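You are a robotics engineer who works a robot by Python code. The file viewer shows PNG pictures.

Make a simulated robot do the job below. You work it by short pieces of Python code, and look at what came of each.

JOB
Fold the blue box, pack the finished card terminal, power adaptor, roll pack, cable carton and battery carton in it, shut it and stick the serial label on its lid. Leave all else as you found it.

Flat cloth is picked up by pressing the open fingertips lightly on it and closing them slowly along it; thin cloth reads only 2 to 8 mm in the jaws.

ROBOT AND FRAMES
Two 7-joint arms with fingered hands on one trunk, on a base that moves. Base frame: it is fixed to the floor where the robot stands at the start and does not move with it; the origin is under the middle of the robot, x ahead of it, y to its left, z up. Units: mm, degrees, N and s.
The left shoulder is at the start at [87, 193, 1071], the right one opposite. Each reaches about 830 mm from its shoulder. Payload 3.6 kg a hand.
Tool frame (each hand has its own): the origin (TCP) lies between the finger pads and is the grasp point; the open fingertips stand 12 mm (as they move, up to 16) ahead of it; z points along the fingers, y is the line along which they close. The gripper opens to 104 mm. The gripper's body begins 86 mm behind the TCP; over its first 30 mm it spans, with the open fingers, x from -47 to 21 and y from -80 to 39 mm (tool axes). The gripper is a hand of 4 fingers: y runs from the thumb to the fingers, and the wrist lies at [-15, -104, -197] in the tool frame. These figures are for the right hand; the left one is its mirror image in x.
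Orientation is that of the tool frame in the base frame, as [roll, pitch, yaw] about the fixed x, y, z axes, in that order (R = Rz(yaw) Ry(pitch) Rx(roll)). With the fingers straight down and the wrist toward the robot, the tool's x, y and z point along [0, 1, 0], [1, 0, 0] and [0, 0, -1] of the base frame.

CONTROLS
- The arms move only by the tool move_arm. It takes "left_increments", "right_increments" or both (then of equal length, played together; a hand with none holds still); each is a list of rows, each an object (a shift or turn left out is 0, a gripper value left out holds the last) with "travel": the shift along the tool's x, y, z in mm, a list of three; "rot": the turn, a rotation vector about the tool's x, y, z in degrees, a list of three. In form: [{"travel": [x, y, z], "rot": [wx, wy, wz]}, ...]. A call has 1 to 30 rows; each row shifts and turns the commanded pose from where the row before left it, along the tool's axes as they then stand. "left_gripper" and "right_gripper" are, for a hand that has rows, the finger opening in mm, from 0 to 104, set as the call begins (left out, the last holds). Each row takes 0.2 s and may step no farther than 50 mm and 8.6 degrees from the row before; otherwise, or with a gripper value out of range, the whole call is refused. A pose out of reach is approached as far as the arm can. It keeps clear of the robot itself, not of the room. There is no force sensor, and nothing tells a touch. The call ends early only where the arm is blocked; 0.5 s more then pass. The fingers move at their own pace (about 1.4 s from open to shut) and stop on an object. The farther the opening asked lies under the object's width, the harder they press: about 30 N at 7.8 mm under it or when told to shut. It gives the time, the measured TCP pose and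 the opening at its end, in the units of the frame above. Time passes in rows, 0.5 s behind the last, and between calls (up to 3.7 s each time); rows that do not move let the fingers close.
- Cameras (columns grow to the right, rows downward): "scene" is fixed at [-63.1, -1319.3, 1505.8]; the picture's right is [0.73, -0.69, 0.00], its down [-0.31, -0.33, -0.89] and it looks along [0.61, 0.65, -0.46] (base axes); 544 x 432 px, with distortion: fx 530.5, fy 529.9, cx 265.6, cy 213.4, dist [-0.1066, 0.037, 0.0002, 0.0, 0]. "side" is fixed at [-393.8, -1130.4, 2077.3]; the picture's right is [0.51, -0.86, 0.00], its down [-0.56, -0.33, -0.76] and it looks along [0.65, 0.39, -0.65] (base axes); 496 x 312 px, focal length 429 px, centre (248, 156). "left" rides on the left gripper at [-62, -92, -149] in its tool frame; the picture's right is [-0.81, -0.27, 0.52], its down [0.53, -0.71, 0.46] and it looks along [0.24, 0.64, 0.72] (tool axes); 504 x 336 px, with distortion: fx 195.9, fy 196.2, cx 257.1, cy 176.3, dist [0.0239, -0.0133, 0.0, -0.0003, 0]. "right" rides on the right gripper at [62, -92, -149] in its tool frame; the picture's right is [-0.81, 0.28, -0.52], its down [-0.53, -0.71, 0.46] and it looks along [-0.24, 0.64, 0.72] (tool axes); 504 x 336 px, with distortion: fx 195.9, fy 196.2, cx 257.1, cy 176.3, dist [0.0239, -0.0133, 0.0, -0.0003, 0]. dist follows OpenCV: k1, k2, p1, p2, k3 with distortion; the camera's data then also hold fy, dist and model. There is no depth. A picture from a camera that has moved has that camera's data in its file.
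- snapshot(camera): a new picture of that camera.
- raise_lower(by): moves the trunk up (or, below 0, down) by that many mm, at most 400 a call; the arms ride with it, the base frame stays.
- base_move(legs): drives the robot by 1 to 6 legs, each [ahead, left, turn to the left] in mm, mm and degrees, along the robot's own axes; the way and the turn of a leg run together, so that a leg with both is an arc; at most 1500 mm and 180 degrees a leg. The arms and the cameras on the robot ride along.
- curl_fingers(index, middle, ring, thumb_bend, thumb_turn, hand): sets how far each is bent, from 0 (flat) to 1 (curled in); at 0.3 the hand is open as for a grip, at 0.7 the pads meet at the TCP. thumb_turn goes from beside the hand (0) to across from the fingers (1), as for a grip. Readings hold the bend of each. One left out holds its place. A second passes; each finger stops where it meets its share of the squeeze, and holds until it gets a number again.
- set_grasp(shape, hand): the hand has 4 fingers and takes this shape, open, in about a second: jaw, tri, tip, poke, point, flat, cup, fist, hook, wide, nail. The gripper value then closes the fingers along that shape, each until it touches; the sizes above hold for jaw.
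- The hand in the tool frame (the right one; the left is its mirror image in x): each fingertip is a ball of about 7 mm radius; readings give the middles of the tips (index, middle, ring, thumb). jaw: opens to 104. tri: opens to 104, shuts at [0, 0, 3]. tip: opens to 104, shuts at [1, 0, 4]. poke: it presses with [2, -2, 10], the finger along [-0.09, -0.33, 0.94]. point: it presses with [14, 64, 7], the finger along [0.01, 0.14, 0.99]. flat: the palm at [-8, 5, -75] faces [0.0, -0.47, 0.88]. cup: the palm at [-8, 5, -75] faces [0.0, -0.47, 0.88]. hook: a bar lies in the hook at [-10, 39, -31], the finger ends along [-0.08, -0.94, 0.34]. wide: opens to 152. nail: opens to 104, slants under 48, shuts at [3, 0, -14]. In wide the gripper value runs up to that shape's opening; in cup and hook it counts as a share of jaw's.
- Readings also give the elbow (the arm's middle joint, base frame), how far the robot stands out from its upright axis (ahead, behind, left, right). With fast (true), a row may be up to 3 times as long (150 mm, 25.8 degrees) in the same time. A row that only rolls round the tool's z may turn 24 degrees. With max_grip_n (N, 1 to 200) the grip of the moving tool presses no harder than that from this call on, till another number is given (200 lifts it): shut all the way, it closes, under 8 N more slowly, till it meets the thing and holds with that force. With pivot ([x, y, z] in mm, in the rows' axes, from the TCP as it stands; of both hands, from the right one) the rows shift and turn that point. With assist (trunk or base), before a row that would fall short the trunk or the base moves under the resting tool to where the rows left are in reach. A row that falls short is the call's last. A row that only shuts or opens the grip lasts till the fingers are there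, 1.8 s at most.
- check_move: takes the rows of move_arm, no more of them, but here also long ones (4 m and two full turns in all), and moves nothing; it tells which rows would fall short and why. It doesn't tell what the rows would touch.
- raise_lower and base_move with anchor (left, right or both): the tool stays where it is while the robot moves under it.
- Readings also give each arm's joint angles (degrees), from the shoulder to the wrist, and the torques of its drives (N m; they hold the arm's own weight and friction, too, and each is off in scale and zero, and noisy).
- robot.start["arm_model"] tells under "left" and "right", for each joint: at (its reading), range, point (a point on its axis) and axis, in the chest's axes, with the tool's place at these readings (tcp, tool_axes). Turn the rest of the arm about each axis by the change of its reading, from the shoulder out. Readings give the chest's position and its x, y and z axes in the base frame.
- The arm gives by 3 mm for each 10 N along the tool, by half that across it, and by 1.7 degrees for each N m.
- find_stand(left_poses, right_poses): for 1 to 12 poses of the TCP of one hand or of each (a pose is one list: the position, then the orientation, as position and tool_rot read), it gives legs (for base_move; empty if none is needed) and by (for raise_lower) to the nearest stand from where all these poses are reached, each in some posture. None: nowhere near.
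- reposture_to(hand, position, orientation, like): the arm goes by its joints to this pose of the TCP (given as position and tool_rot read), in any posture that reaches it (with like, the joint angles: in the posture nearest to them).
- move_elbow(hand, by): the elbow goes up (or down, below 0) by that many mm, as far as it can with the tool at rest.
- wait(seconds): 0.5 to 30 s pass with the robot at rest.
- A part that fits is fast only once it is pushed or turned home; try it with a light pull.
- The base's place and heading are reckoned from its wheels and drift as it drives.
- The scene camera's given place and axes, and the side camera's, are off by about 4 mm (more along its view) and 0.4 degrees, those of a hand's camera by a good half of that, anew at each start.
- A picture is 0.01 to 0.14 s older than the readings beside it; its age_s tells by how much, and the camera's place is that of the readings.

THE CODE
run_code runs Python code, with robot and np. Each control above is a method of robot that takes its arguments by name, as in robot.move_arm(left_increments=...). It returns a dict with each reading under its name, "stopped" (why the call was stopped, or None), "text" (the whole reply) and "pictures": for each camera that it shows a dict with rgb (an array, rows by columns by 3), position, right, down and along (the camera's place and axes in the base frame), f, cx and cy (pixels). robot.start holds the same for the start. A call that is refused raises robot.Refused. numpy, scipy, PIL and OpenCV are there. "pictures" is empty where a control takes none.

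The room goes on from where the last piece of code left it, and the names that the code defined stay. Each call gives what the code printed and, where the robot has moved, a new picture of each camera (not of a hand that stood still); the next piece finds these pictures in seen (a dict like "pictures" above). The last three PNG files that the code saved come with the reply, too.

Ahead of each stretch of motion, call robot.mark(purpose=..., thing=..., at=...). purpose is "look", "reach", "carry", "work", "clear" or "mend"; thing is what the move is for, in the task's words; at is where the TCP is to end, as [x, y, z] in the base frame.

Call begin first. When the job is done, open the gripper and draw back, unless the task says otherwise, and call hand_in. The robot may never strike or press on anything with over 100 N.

Request:
begin()

```text
The code runs in /workdir/runs/start0.
clock: 0.0
left_position: [472.2, -91.4, 1080.7]
left_tool_rot: [-180.0, 0.0, 90.0]
left_opening: 103.7
left_shape: jaw
left_bend: [0.3, 0.3, 0.3, 0.3, 0.97]
left_fingertips: [[-6.6, 57.4, 3.1], [11.0, 59.6, 4.1], [27.6, 60.2, -0.6], [-0.3, -59.8, 1.8]]
left_joint angles: [144.0, 5.9, -71.9, 97.2, -105.8, 107.6, -93.9]
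left_joint torques: [12.31, 1.52, 6.98, -0.4, -0.63, 0.01, -0.11]
left_elbow: [377.5, 194.9, 1184.6]
right_position: [375.2, -429.4, 1012.7]
right_tool_rot: [-180.0, 0.0, 89.9]
right_opening: 103.5
right_shape: jaw
right_bend: [0.3, 0.3, 0.3, 0.3, 0.97]
right_fingertips: [[6.3, 57.7, 2.9], [-11.4, 59.4, 3.9], [-27.8, 58.7, -0.5], [0.1, -58.5, 2.0]]
right_joint angles: [23.1, 71.5, 57.8, 122.0, 83.7, -103.2, 16.4]
right_joint torques: [4.89, 12.74, 5.0, 1.77, -0.23, 0.71, -0.04]
right_elbow: [87.1, -497.8, 992.6]
trunk travel left (down, up): [-300.0, 236.0]
robot x, y, heading: [0.7, -0.6, 0.1]
stands out: [549.0, 284.0, 260.0, 561.0]
chest position: [70.8, -0.1, 1082.2]
chest axes: [[0.8266, 0.0, -0.5628], [0.0, 1.0, 0.0], [0.5628, 0.0, 0.8266]]
at 0 s; pictures: scene, right, left, side
```

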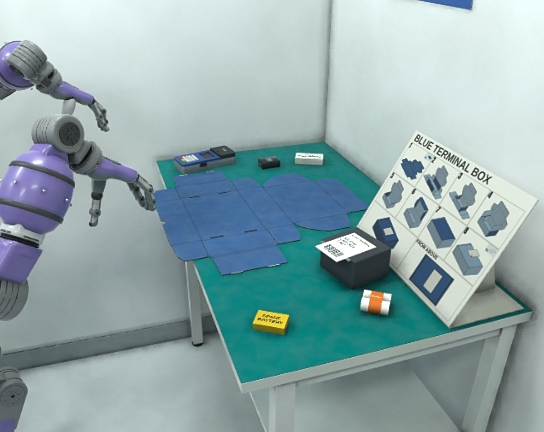

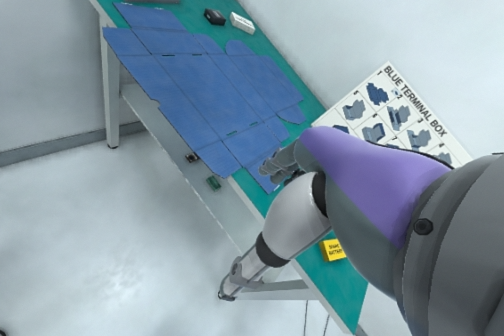

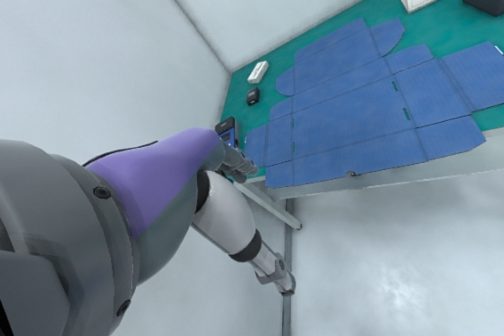

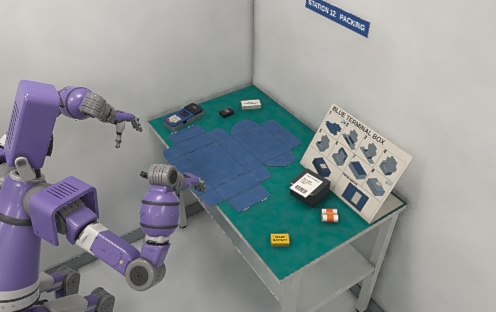

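```python
from PIL import Image
import cv2, json
print(robot.start.keys())
P=robot.start['pictures']
for k,v in P.items():
    print(k,{a:(b if a!='rgb' else b.shape) for a,b in v.items()})
def crop(p,box,s,name):
    im=Image.fromarray(p['rgb']).crop(box)
    im=im.resize((int(im.width*s),int(im.height*s)),Image.LANCZOS)
    im.save(name)
crop(P['scene'],(340,120,544,340),5,'a.png')
crop(P['scene'],(140,130,400,350),5,'b.png')
crop(P['side'],(130,70,420,290),4.5,'c.png')
print(robot.start['arm_model'])
print(robot.start['text'])
```

```text
dict_keys(['stopped', 'text', 'clock', 'left_position', 'left_tool_rot', 'left_opening', 'left_shape', 'left_bend', 'left_fingertips', 'left_joint angles', 'left_joint torques', 'left_elbow', 'right_position', 'right_tool_rot', 'right_opening', 'right_shape', 'right_bend', 'right_fingertips', 'right_joint angles', 'right_joint torques', 'right_elbow', 'trunk travel left (down, up)', 'robot x, y, heading', 'stands out', 'chest position', 'chest axes', 'pictures', 'arm_model'])
scene {'position': array([  -63.1, -1319.3,  1505.8]), 'right': array([ 0.7256, -0.6881,  0.    ]), 'down': array([-0.3148, -0.3319, -0.8892]), 'along': array([ 0.6119,  0.6452, -0.4574]), 'f': 530.5, 'cx': 265.6, 'cy': 213.4, 'fy': 529.9, 'dist': array([-0.1066,  0.037 ,  0.0002,  0.    ,  0.    ]), 'model': 'radial', 'age_s': 0.055, 'rgb': (432, 544, 3)}
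right {'position': array([ 284.1, -367.6, 1162.5]), 'right': array([ 0.2759, -0.8111,  0.5158]), 'down': array([-0.7141, -0.5322, -0.4549]), 'along': array([ 0.6434, -0.2428, -0.7259]), 'f': 195.9, 'cx': 257.1, 'cy': 176.3, 'fy': 196.2, 'dist': array([ 0.0239, -0.0133,  0.    , -0.0003,  0.    ]), 'model': 'radial', 'age_s': 0.034, 'rgb': (336, 504, 3)}
left {'position': array([ 380.2, -153.2, 1226.8]), 'right': array([-0.2747, -0.8098, -0.5184]), 'down': array([-0.7132,  0.5333, -0.4551]), 'along': array([ 0.645 ,  0.2447, -0.724 ]), 'f': 195.9, 'cx': 257.1, 'cy': 176.3, 'fy': 196.2, 'dist': array([ 0.0239, -0.0133,  0.    , -0.0003,  0.    ]), 'model': 'radial', 'age_s': 0.043, 'rgb': (336, 504, 3)}
side {'position': array([ -393.8, -1130.4,  2077.3]), 'right': array([ 0.5116, -0.8592,  0.    ]), 'down': array([-0.5576, -0.332 , -0.7608]), 'along': array([ 0.6537,  0.3893, -0.649 ]), 'f': 428.6, 'cx': 248.0, 'cy': 156.0, 'age_s': 0.088, 'rgb': (312, 496, 3)}
{'left': {'at': [143.97, 5.95, -71.92, 97.24, -105.79, 107.6, -93.91], 'range': [[-66.0, 170.0], [-23.0, 147.0], [-147.0, 147.0], [2.0, 144.0], [-164.0, 164.0], [-115.0, 115.0], [-172.0, 172.0]], 'point': [[20.0, 124.6, 0.0], [20.0, 192.6, 0.0], [74.8, 202.3, 75.3], [196.9, 197.4, 258.6], [188.7, 109.2, 297.5], [136.7, -77.0, 328.6], [188.8, -77.0, 310.9]], 'axis': [[0.0, -1.0, 0.0], [-0.8087, 0.0, 0.5883], [-0.5851, -0.1036, -0.8043], [0.7876, -0.3087, -0.5332], [0.2653, 0.951, -0.1588], [0.3207, 0.0683, 0.9447], [-0.9469, -0.0001, 0.3215]], 'slides': [False, False, False, False, False, False, False], 'tcp': [334.1, -92.0, 224.3], 'tool_axes': [[-0.0001, 1.0, -0.0001], [0.8266, 0.0002, 0.5628], [0.5628, 0.0, -0.8266]]}, 'right': {'at': [23.06, 71.48, 57.77, 122.03, 83.73, -103.23, 16.43], 'range': [[-66.0, 170.0],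 [-23.0, 147.0], [-147.0, 147.0], [2.0, 144.0], [-164.0, 164.0], [-115.0, 115.0], [-172.0, 172.0]], 'point': [[20.0, -124.6, 0.0], [20.0, -192.6, 0.0], [31.6, -281.4, -27.4], [64.0, -496.3, -63.6], [77.5, -498.5, 32.1], [93.9, -444.6, 219.7], [146.0, -444.6, 202.0]], 'axis': [[0.0, -1.0, 0.0], [-0.9201, 0.0, -0.3917], [0.1244, -0.9482, -0.2922], [-0.9764, -0.1694, 0.1341], [0.0838, 0.2752, 0.9577], [0.0914, -0.9592, 0.2676], [0.9468, 0.0004, -0.3218]], 'slides': [False, False, False, False, False, False, False], 'tcp': [291.2, -429.5, 115.4], 'tool_axes': [[-0.0004, 1.0, 0.0002], [0.8268, 0.0002, 0.5625], [0.5625, 0.0004, -0.8268]]}}
clock: 0.0
left_position: [472.2, -91.4, 1080.7]
left_tool_rot: [-180.0, 0.0, 90.0]
left_opening: 103.7
left_shape: jaw
left_bend: [0.3, 0.3, 0.3, 0.3, 0.97]
left_fingertips: [[-6.6, 57.4, 3.1], [11.0, 59.6, 4.1], [27.6, 60.2, -0.6], [-0.3, -59.8, 1.8]]
left_joint angles: [144.0, 5.9, -71.9, 97.2, -105.8, 107.6, -93.9]
left_joint torques: [12.31, 1.52, 6.98, -0.4, -0.63, 0.01, -0.11]
left_elbow: [377.5, 194.9, 1184.6]
right_position: [375.2, -429.4, 1012.7]
right_tool_rot: [-180.0, 0.0, 89.9]
right_opening: 103.5
right_shape: jaw
right_bend: [0.3, 0.3, 0.3, 0.3, 0.97]
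right_fingertips: [[6.3, 57.7, 2.9], [-11.4, 59.4, 3.9], [-27.8, 58.7, -0.5], [0.1, -58.5, 2.0]]
right_joint angles: [23.1, 71.5, 57.8, 122.0, 83.7, -103.2, 16.4]
right_joint torques: [4.89, 12.74, 5.0, 1.77, -0.23, 0.71, -0.04]
right_elbow: [87.1, -497.8, 992.6]
trunk travel left (down, up): [-300.0, 236.0]
robot x, y, heading: [0.7, -0.6, 0.1]
stands out: [549.0, 284.0, 260.0, 561.0]
chest position: [70.8, -0.1, 1082.2]
chest axes: [[0.8266, 0.0, -0.5628], [0.0, 1.0, 0.0], [0.5628, 0.0, 0.8266]]
at 0 s; pictures: a.png, b.png, c.png
```

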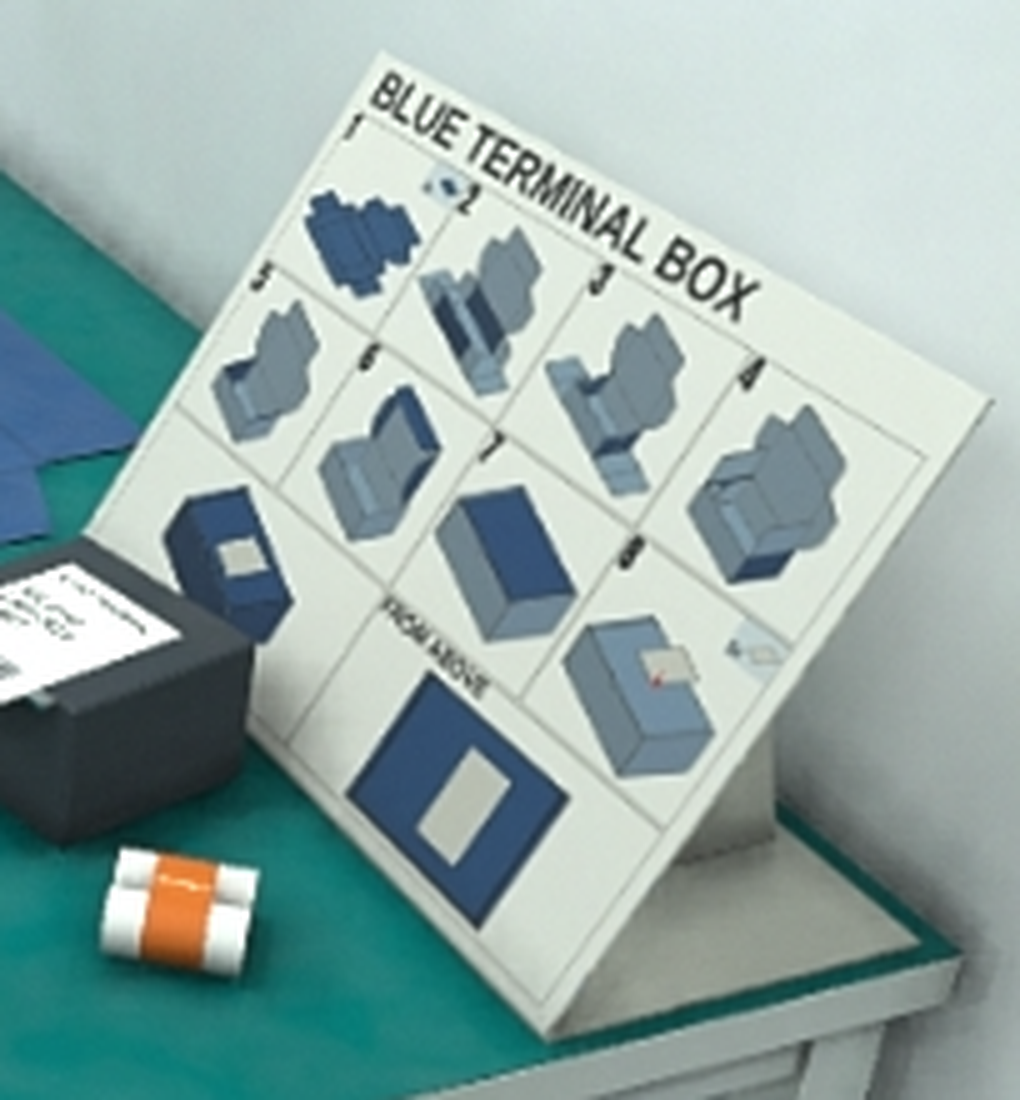

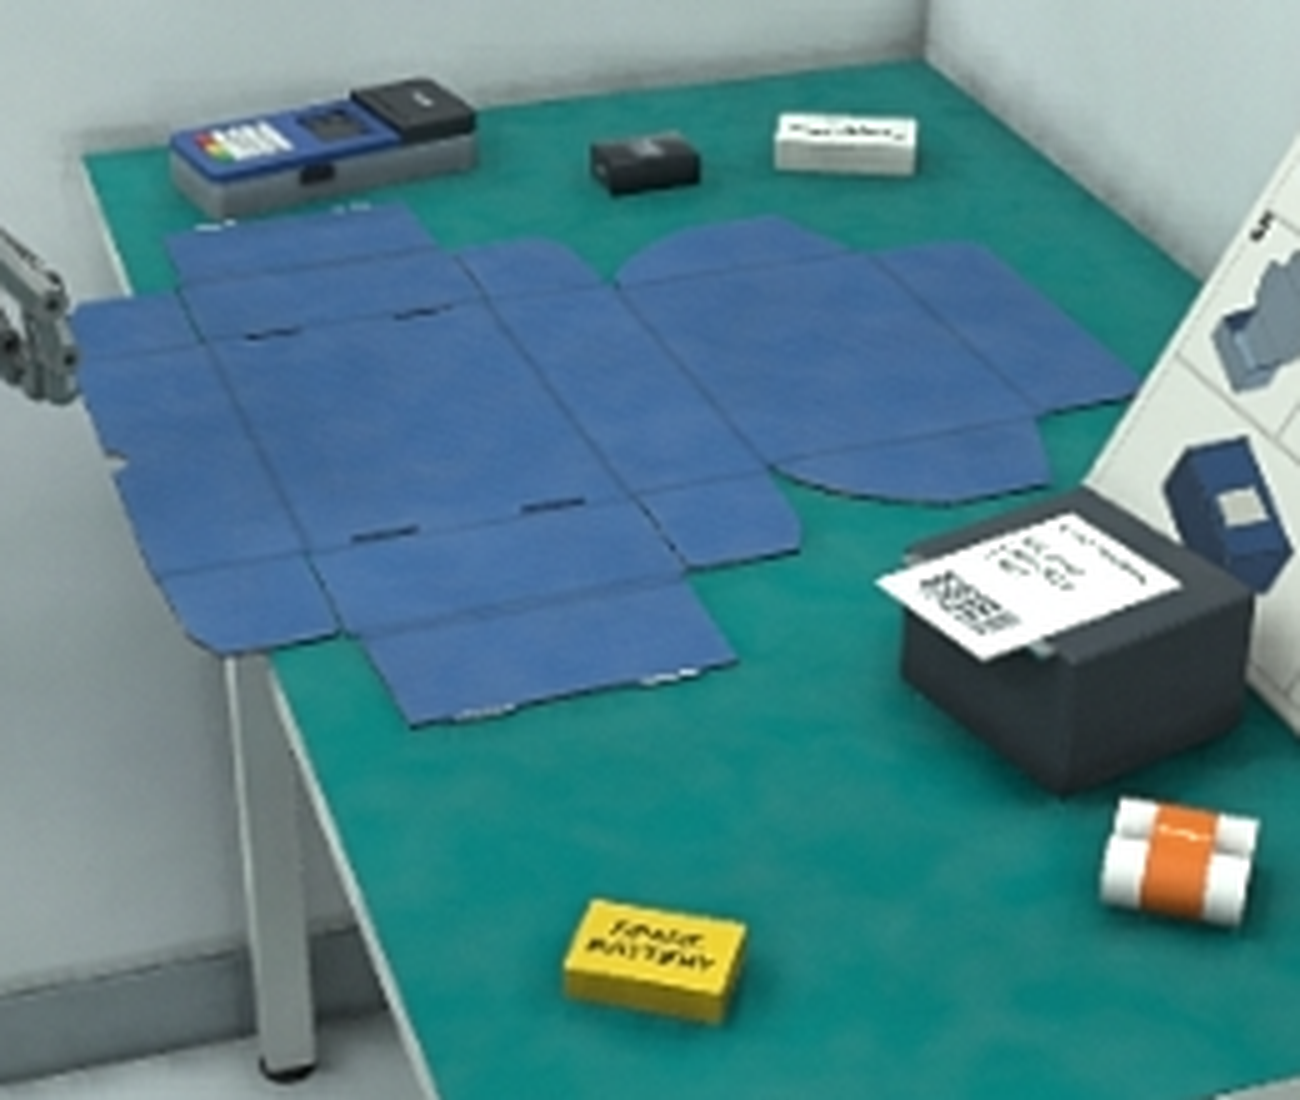

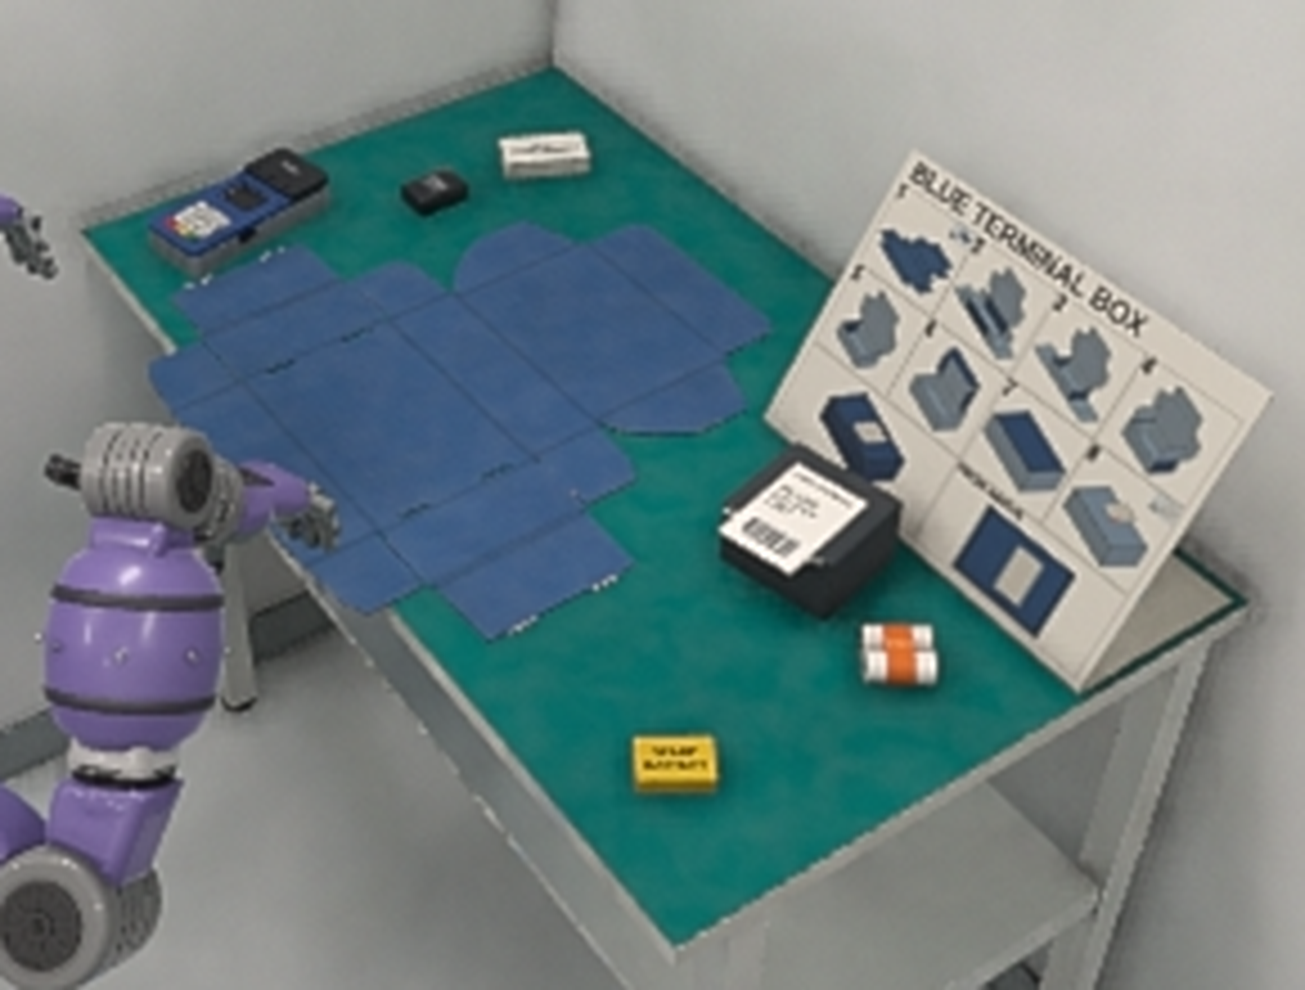

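```python
import pickle
from scipy.spatial.transform import Rotation as Rot
def Kd(p):
    K=np.array([[p['f'],0,p['cx']],[0,p.get('fy',p['f']),p['cy']],[0,0,1.]])
    return K,np.array(p.get('dist',np.zeros(5)),float)
def Rc(p): 
    R=np.array([p['right'],p['down'],p['along']],float)
    u,s,vt=np.linalg.svd(R); return u@vt
def proj(p,X):
    X=np.atleast_2d(np.array(X,float)); K,d=Kd(p)
    Xc=(X-p['position'])@Rc(p).T
    x=Xc[:,0]/Xc[:,2]; y=Xc[:,1]/Xc[:,2]; r2=x*x+y*y
    f=1+d[0]*r2+d[1]*r2*r2+d[4]*r2**3
    xd=x*f+2*d[2]*x*y+d[3]*(r2+2*x*x); yd=y*f+d[2]*(r2+2*y*y)+2*d[3]*x*y
    uv=np.c_[K[0,0]*xd+K[0,2],K[1,1]*yd+K[1,2]]
    uv[(Xc[:,2]<=0)|(r2>4.2)]=-1e4
    return uv
def ray(p,uv):
    K,d=Kd(p)
    n=cv2.undistortPointsIter(np.array(uv,float).reshape(-1,1,2),K,d,None,None,(3,50,1e-9)).reshape(-1,2)
    v=np.c_[n,np.ones(len(n))]@Rc(p)
    return v/np.linalg.norm(v,axis=1,keepdims=True)
def onplane(p,uv,z):
    v=ray(p,uv); t=(z-p['position'][2])/v[:,2]
    return p['position']+v*t[:,None]
def tri(*obs):
    A=np.zeros((3,3));b=np.zeros(3);L=[]
    for p,uv in obs:
        v=ray(p,uv)[0]; M=np.eye(3)-np.outer(v,v); A+=M; b+=M@p['position']; L.append((M,p['position']))
    X=np.linalg.solve(A,b)
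    return X,[round(float(np.linalg.norm(M@(X-c))),1) for M,c in L]
def crop(p,box,s,name,grid=20):
    from PIL import ImageDraw
    im=Image.fromarray(p['rgb']).crop(box)
    im=im.resize((int(im.width*s),int(im.height*s)),Image.LANCZOS)
    if grid:
        d=ImageDraw.Draw(im)
        for u in range((box[0]//grid+1)*grid,box[2],grid):
            x=(u-box[0]+.5)*s; d.line([x,0,x,8],fill=(255,0,0)); d.text((x+2,8),str(u),fill=(255,0,0))
        for v in range((box[1]//grid+1)*grid,box[3],grid):
            y=(v-box[1]+.5)*s; d.line([0,y,8,y],fill=(255,0,0)); d.text((10,y-5),str(v),fill=(255,0,0))
    im.save(name)
np.set_printoptions(precision=1,suppress=True,linewidth=160)
crop(P['left'],(200,0,504,220),4.5,'a.png')
crop(P['right'],(80,0,340,220),5,'b.png')
crop(P['right'],(300,50,480,180),7,'c.png')
```

```text
at 0 s; pictures: a.png, b.png, c.png
```

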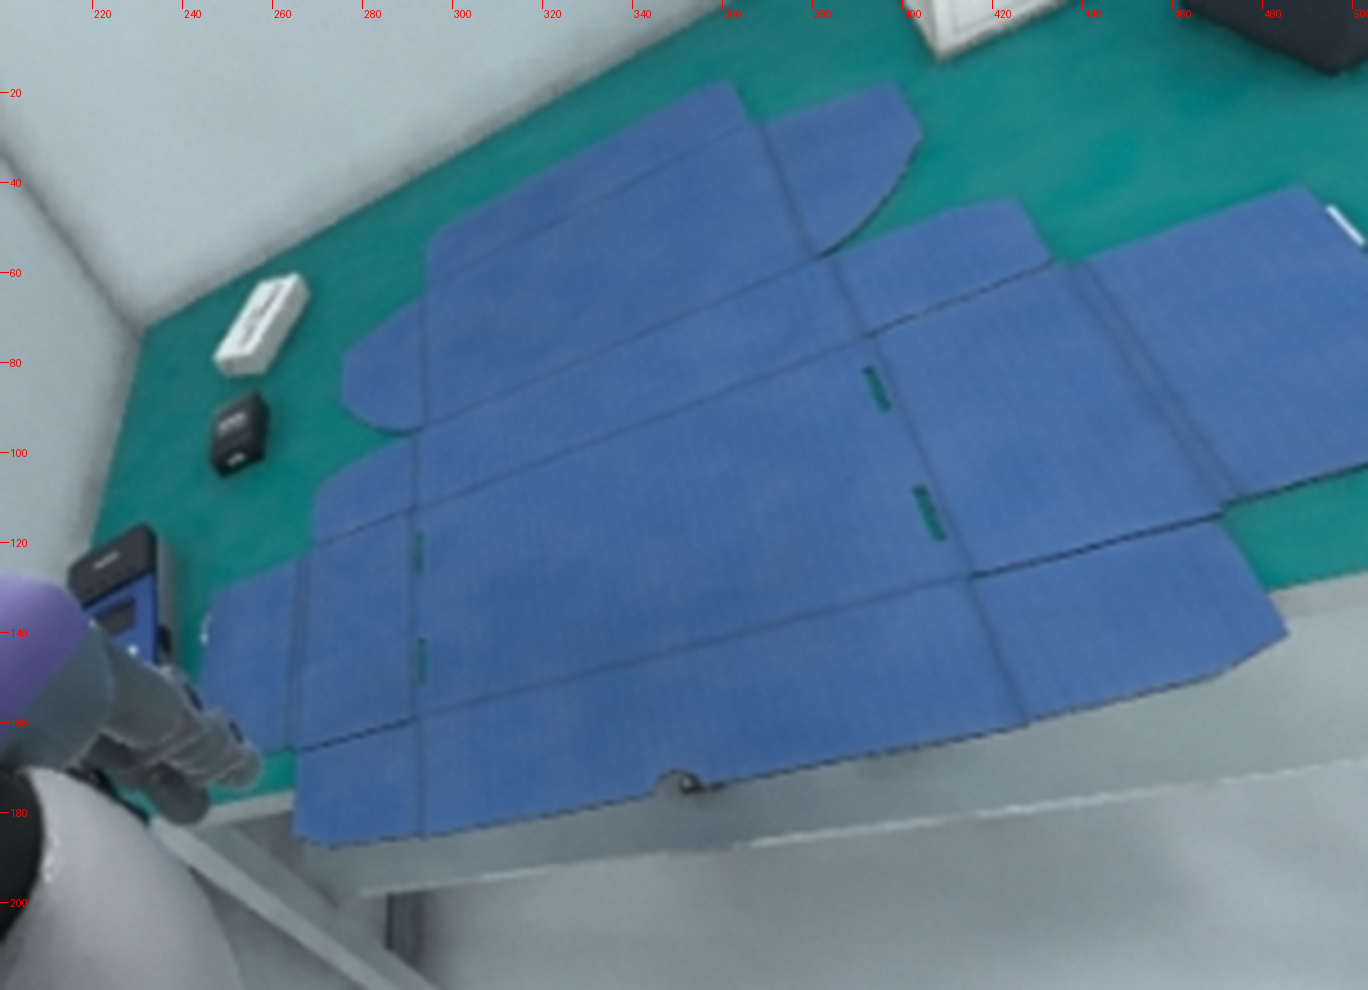

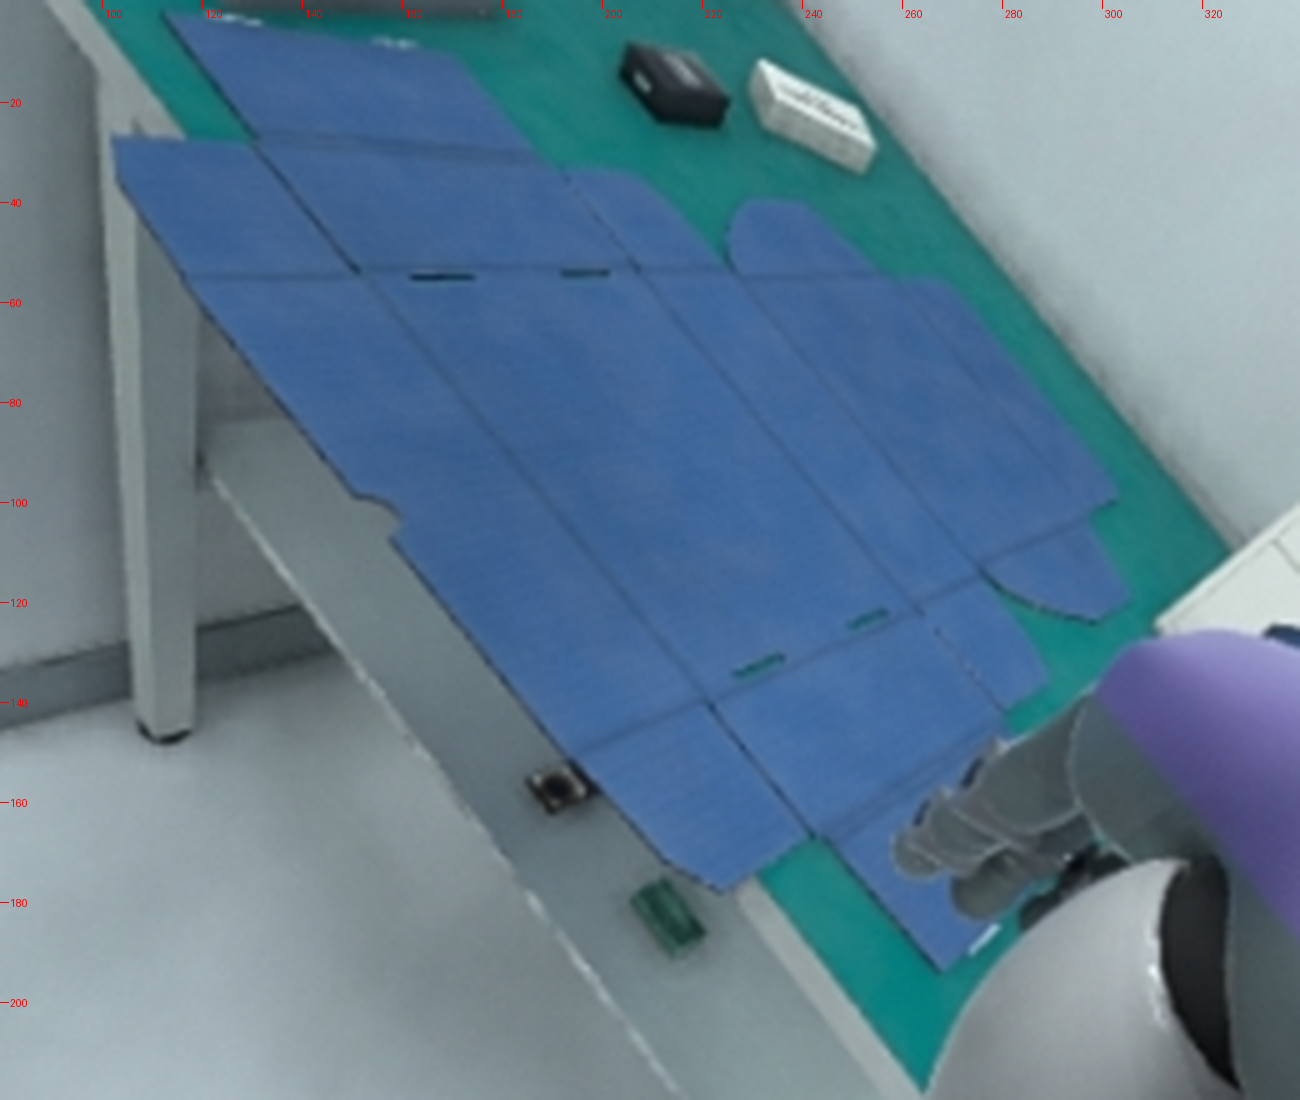

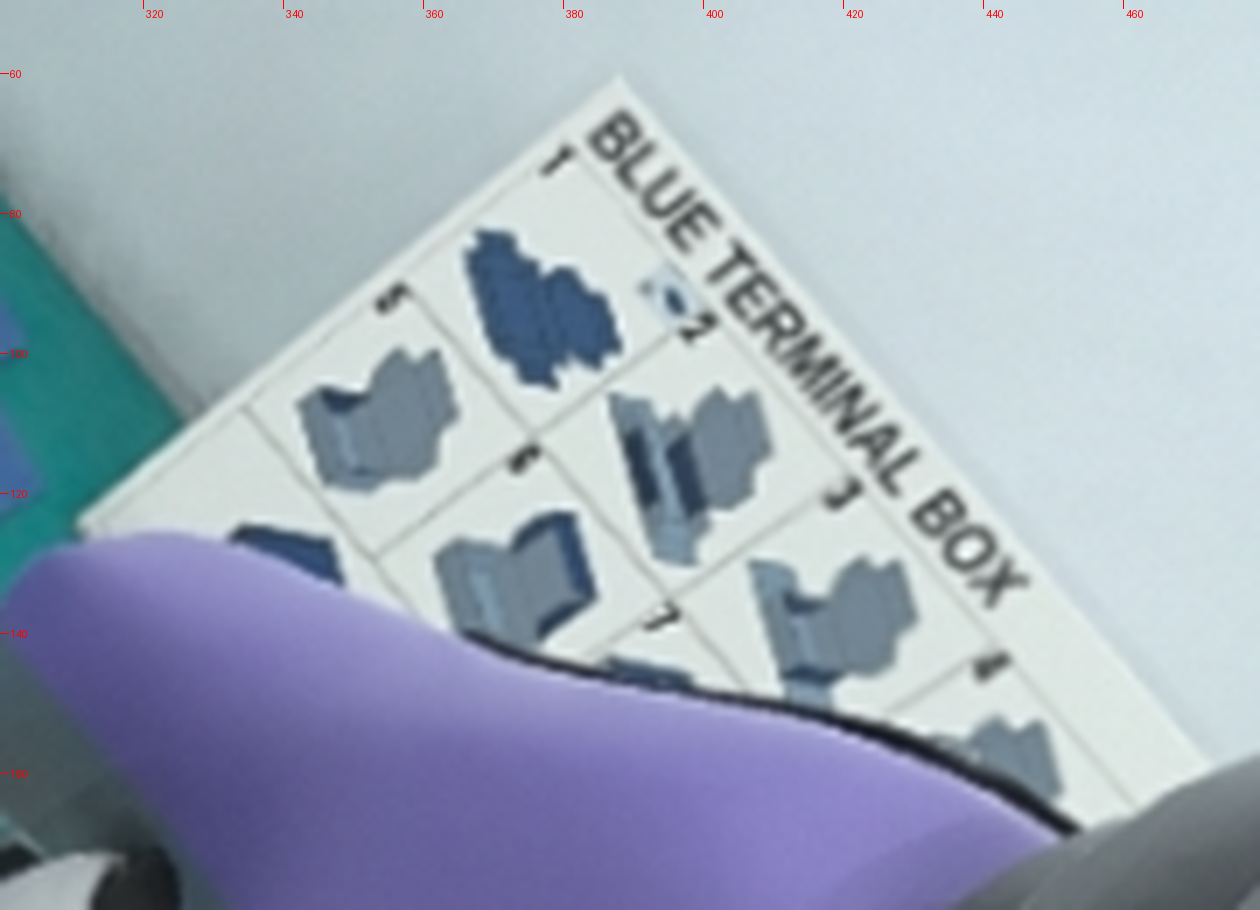

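```python
def c2u(o,s): return lambda x,y:(o[0]+x/s-.5,o[1]+y/s-.5)
cl=c2u((200,0),4.5); cr=c2u((80,0),5); cs=c2u((140,130),5); cd=c2u((130,70),4.5)
pts={'FR':(cl(970,577),cr(708,704),cs(305,550),cd(383,536)),'BR':(cl(871,334),cr(920,610),cs(632,493),cd(538,460)),'FL':(cl(416,718),cr(360,273),cs(205,342),cd(240,381)),'BL':(cl(414,510),cr(638,268),cs(490,303),cd(395,316))}
for k,(a,b,c,d) in pts.items():
    print(k,tri((P['left'],a),(P['right'],b)),tri((P['left'],a),(P['right'],b),(P['scene'],c),(P['side'],d)))
```

```text
FR (array([ 619.5, -365.5,  819.5]), [1.0, 1.0]) (array([ 615.9, -364.3,  827.9]), [3.8, 3.0, 5.9, 4.1])
BR (array([ 778. , -436.9,  822.4]), [2.2, 2.2]) (array([ 775.8, -435.6,  828.4]), [5.2, 2.4, 6.4, 3.1])
FL (array([ 721.2, -125.5,  825.7]), [0.5, 0.5]) (array([ 720.4, -126. ,  830.6]), [3.0, 3.3, 4.0, 2.0])
BL (array([ 877.3, -195.4,  827. ]), [1.6, 1.6]) (array([ 886.3, -195. ,  825.9]), [6.2, 2.2, 3.8, 6.1])
at 0 s; pictures: none, as the robot has not moved
```

```python
from PIL import ImageDraw
def ortho(p,z,xr,yr,s=1.5,name=None,grid=50,img=None):
    # top view: up = +x, left = +y
    xs=np.arange(xr[1],xr[0],-1/s); ys=np.arange(yr[1],yr[0],-1/s)
    Y,X=np.meshgrid(ys,xs)
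    uv=proj(p,np.c_[X.ravel(),Y.ravel(),np.full(X.size,z)]).astype(np.float32)
    im=cv2.remap(p['rgb'] if img is None else img,uv[:,0].reshape(X.shape),uv[:,1].reshape(X.shape),cv2.INTER_CUBIC)
    im=Image.fromarray(im); d=ImageDraw.Draw(im)
    if grid:
        for x in range(int(np.ceil(xr[0]/grid))*grid,int(xr[1]),grid):
            r=(xr[1]-x)*s; d.line([0,r,10,r],fill=(255,0,0)); d.text((12,r-5),str(x),fill=(255,0,0))
            for y in range(int(np.ceil(yr[0]/grid))*grid,int(yr[1]),grid):
                c=(yr[1]-y)*s; d.line([c-2,r,c+2,r],fill=(255,255,0)); d.line([c,r-2,c,r+2],fill=(255,255,0))
        for y in range(int(np.ceil(yr[0]/grid))*grid,int(yr[1]),grid):
            c=(yr[1]-y)*s; d.line([c,0,c,10],fill=(255,0,0)); d.text((c-10,12),str(y),fill=(255,0,0))
    if name: im.save(name)
    return im
ortho(P['scene'],828,(300,1350),(-1000,300),1.1,'a.png')
ortho(P['left'],828,(450,1250),(-700,200),1.5,'b.png')
ortho(P['side'],828,(300,1350),(-1000,300),1.1,'c.png')
```

```text
at 0 s; pictures: a.png, b.png, c.png
```

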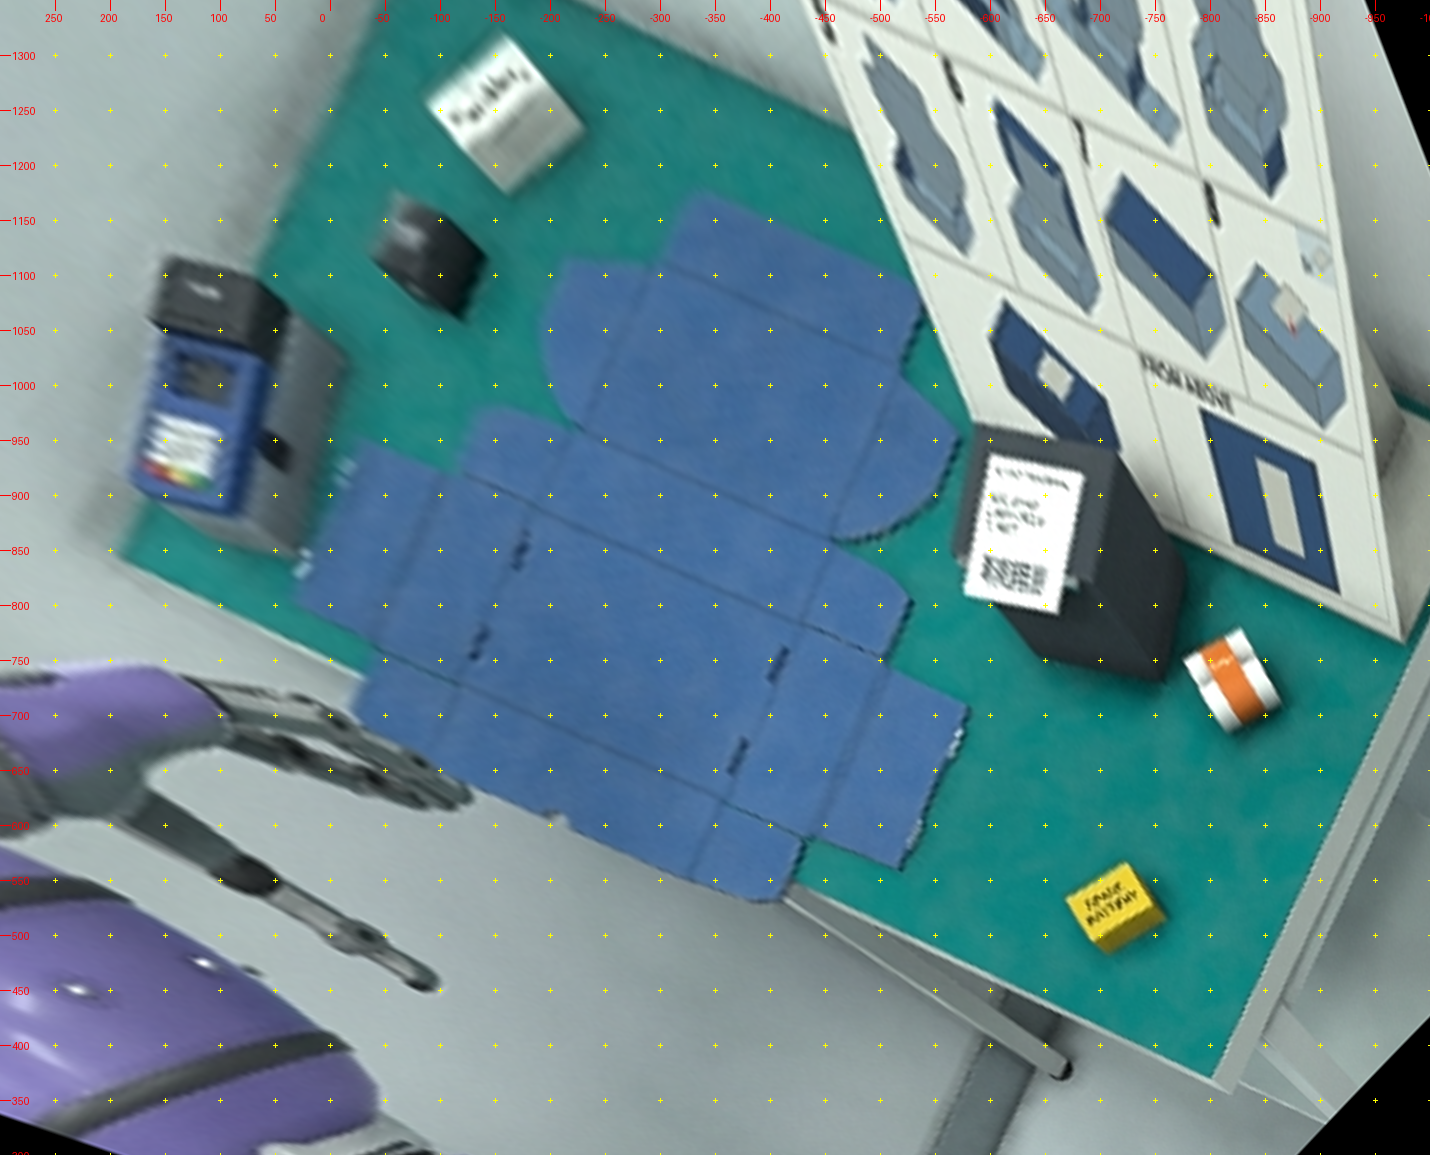

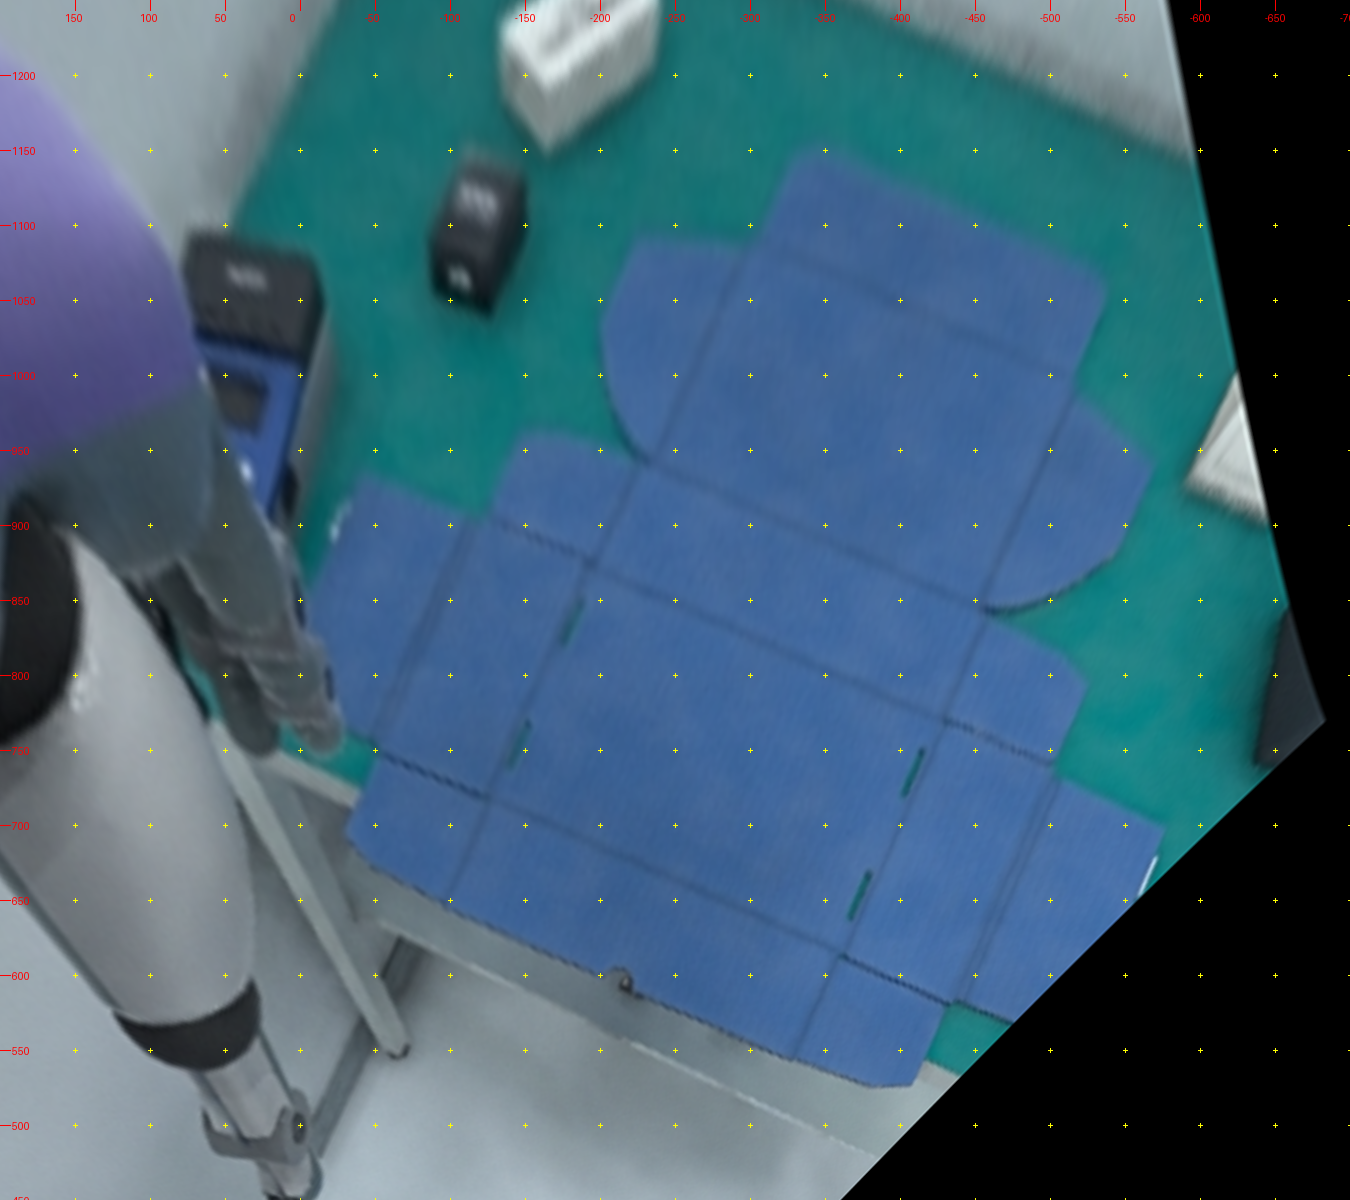

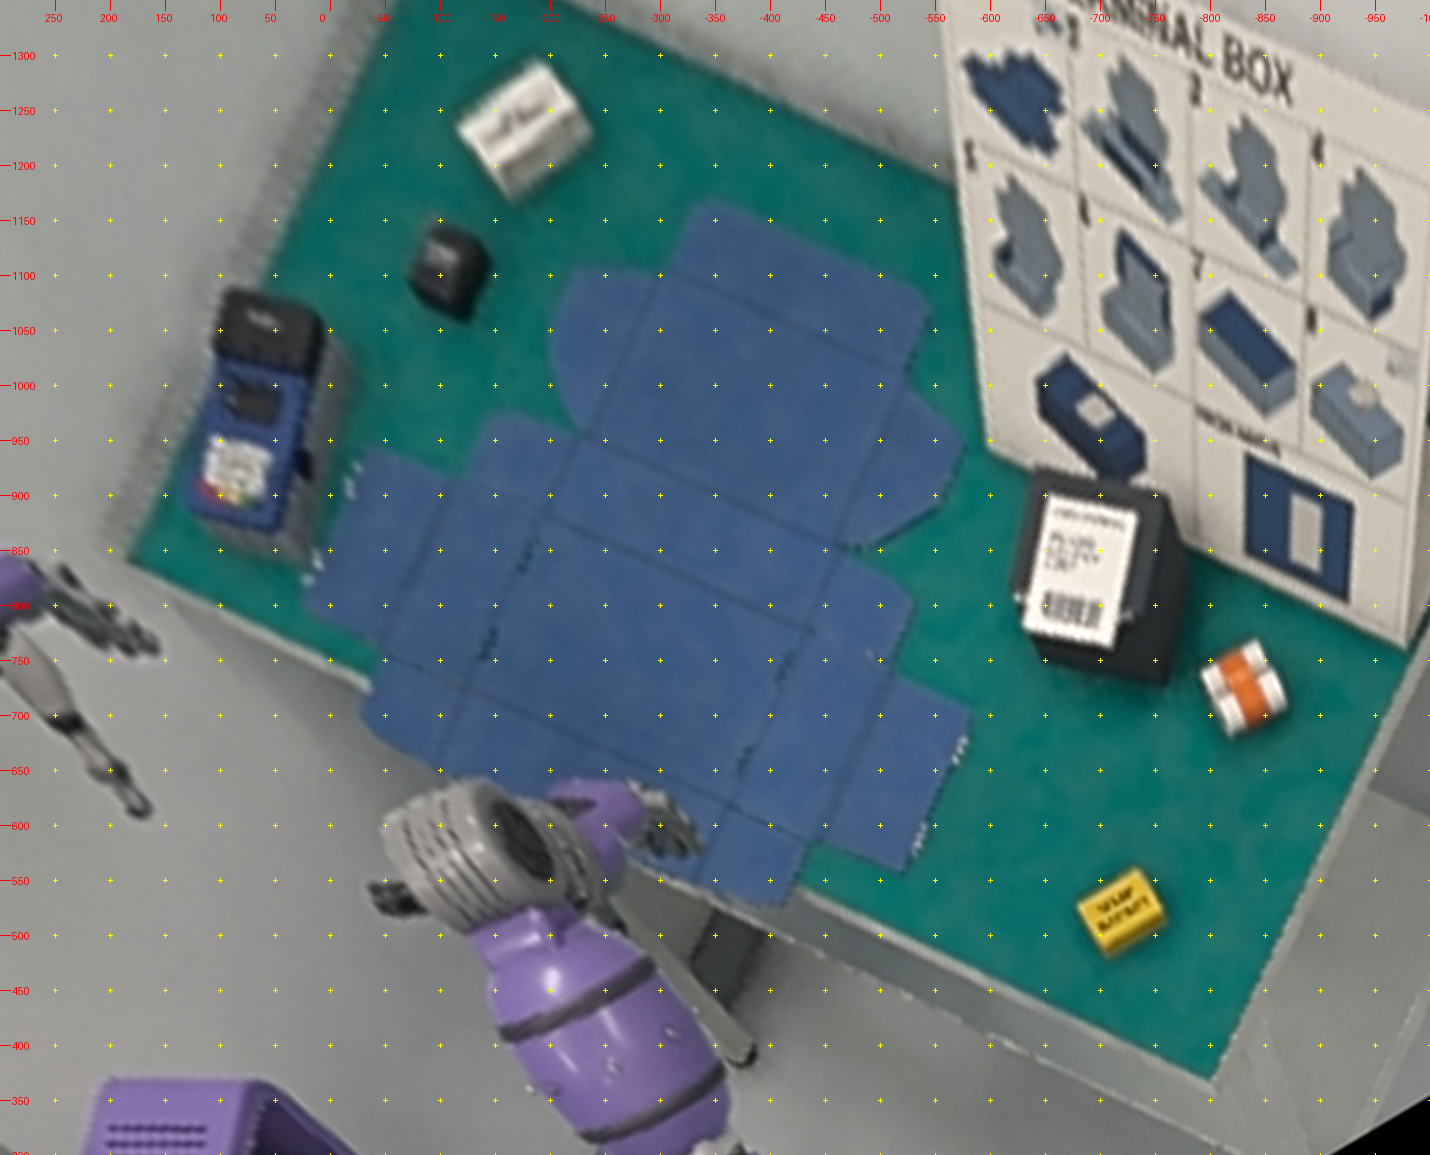

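```python
def avgsnap(cam,n=6):
    ims=[]
    for i in range(n):
        p=robot.snapshot(camera=cam)['pictures'][cam]; ims.append(p['rgb'].astype(float))
    p=dict(p); p['rgb']=np.clip(np.mean(ims,0)+.5,0,255).astype(np.uint8); 
    return p,np.std(ims,0).mean()
P0={}
for c in ['scene','side','left','right']:
    P0[c],sd=avgsnap(c,4); print(c,sd)
ca=c2u((340,120),5)
src=np.float32([ca(382,52),ca(992,400),ca(548,1040),ca(75,545)])
dst=np.float32([[0,0],[1400,0],[1400,1150],[0,1150]])
H=cv2.getPerspectiveTransform(src,dst)
im=cv2.warpPerspective(P0['scene']['rgb'],H,(1400,1150),flags=cv2.INTER_LANCZOS4)
Image.fromarray(im).save('a.png')
src=np.float32([cd(913,148),cd(1272,392),cd(1078,692),cd(765,418)])
H=cv2.getPerspectiveTransform(src,dst)
im=cv2.warpPerspective(P0['side']['rgb'],H,(1400,1150),flags=cv2.INTER_LANCZOS4)
Image.fromarray(im).save('b.png')
print(robot.wait.__doc__)
```

```text
scene 0.6739049391195618
side 0.6033921173346851
left 4.568100229379999
right 12.48374074929418
None
at 0 s; pictures: a.png, b.png
```

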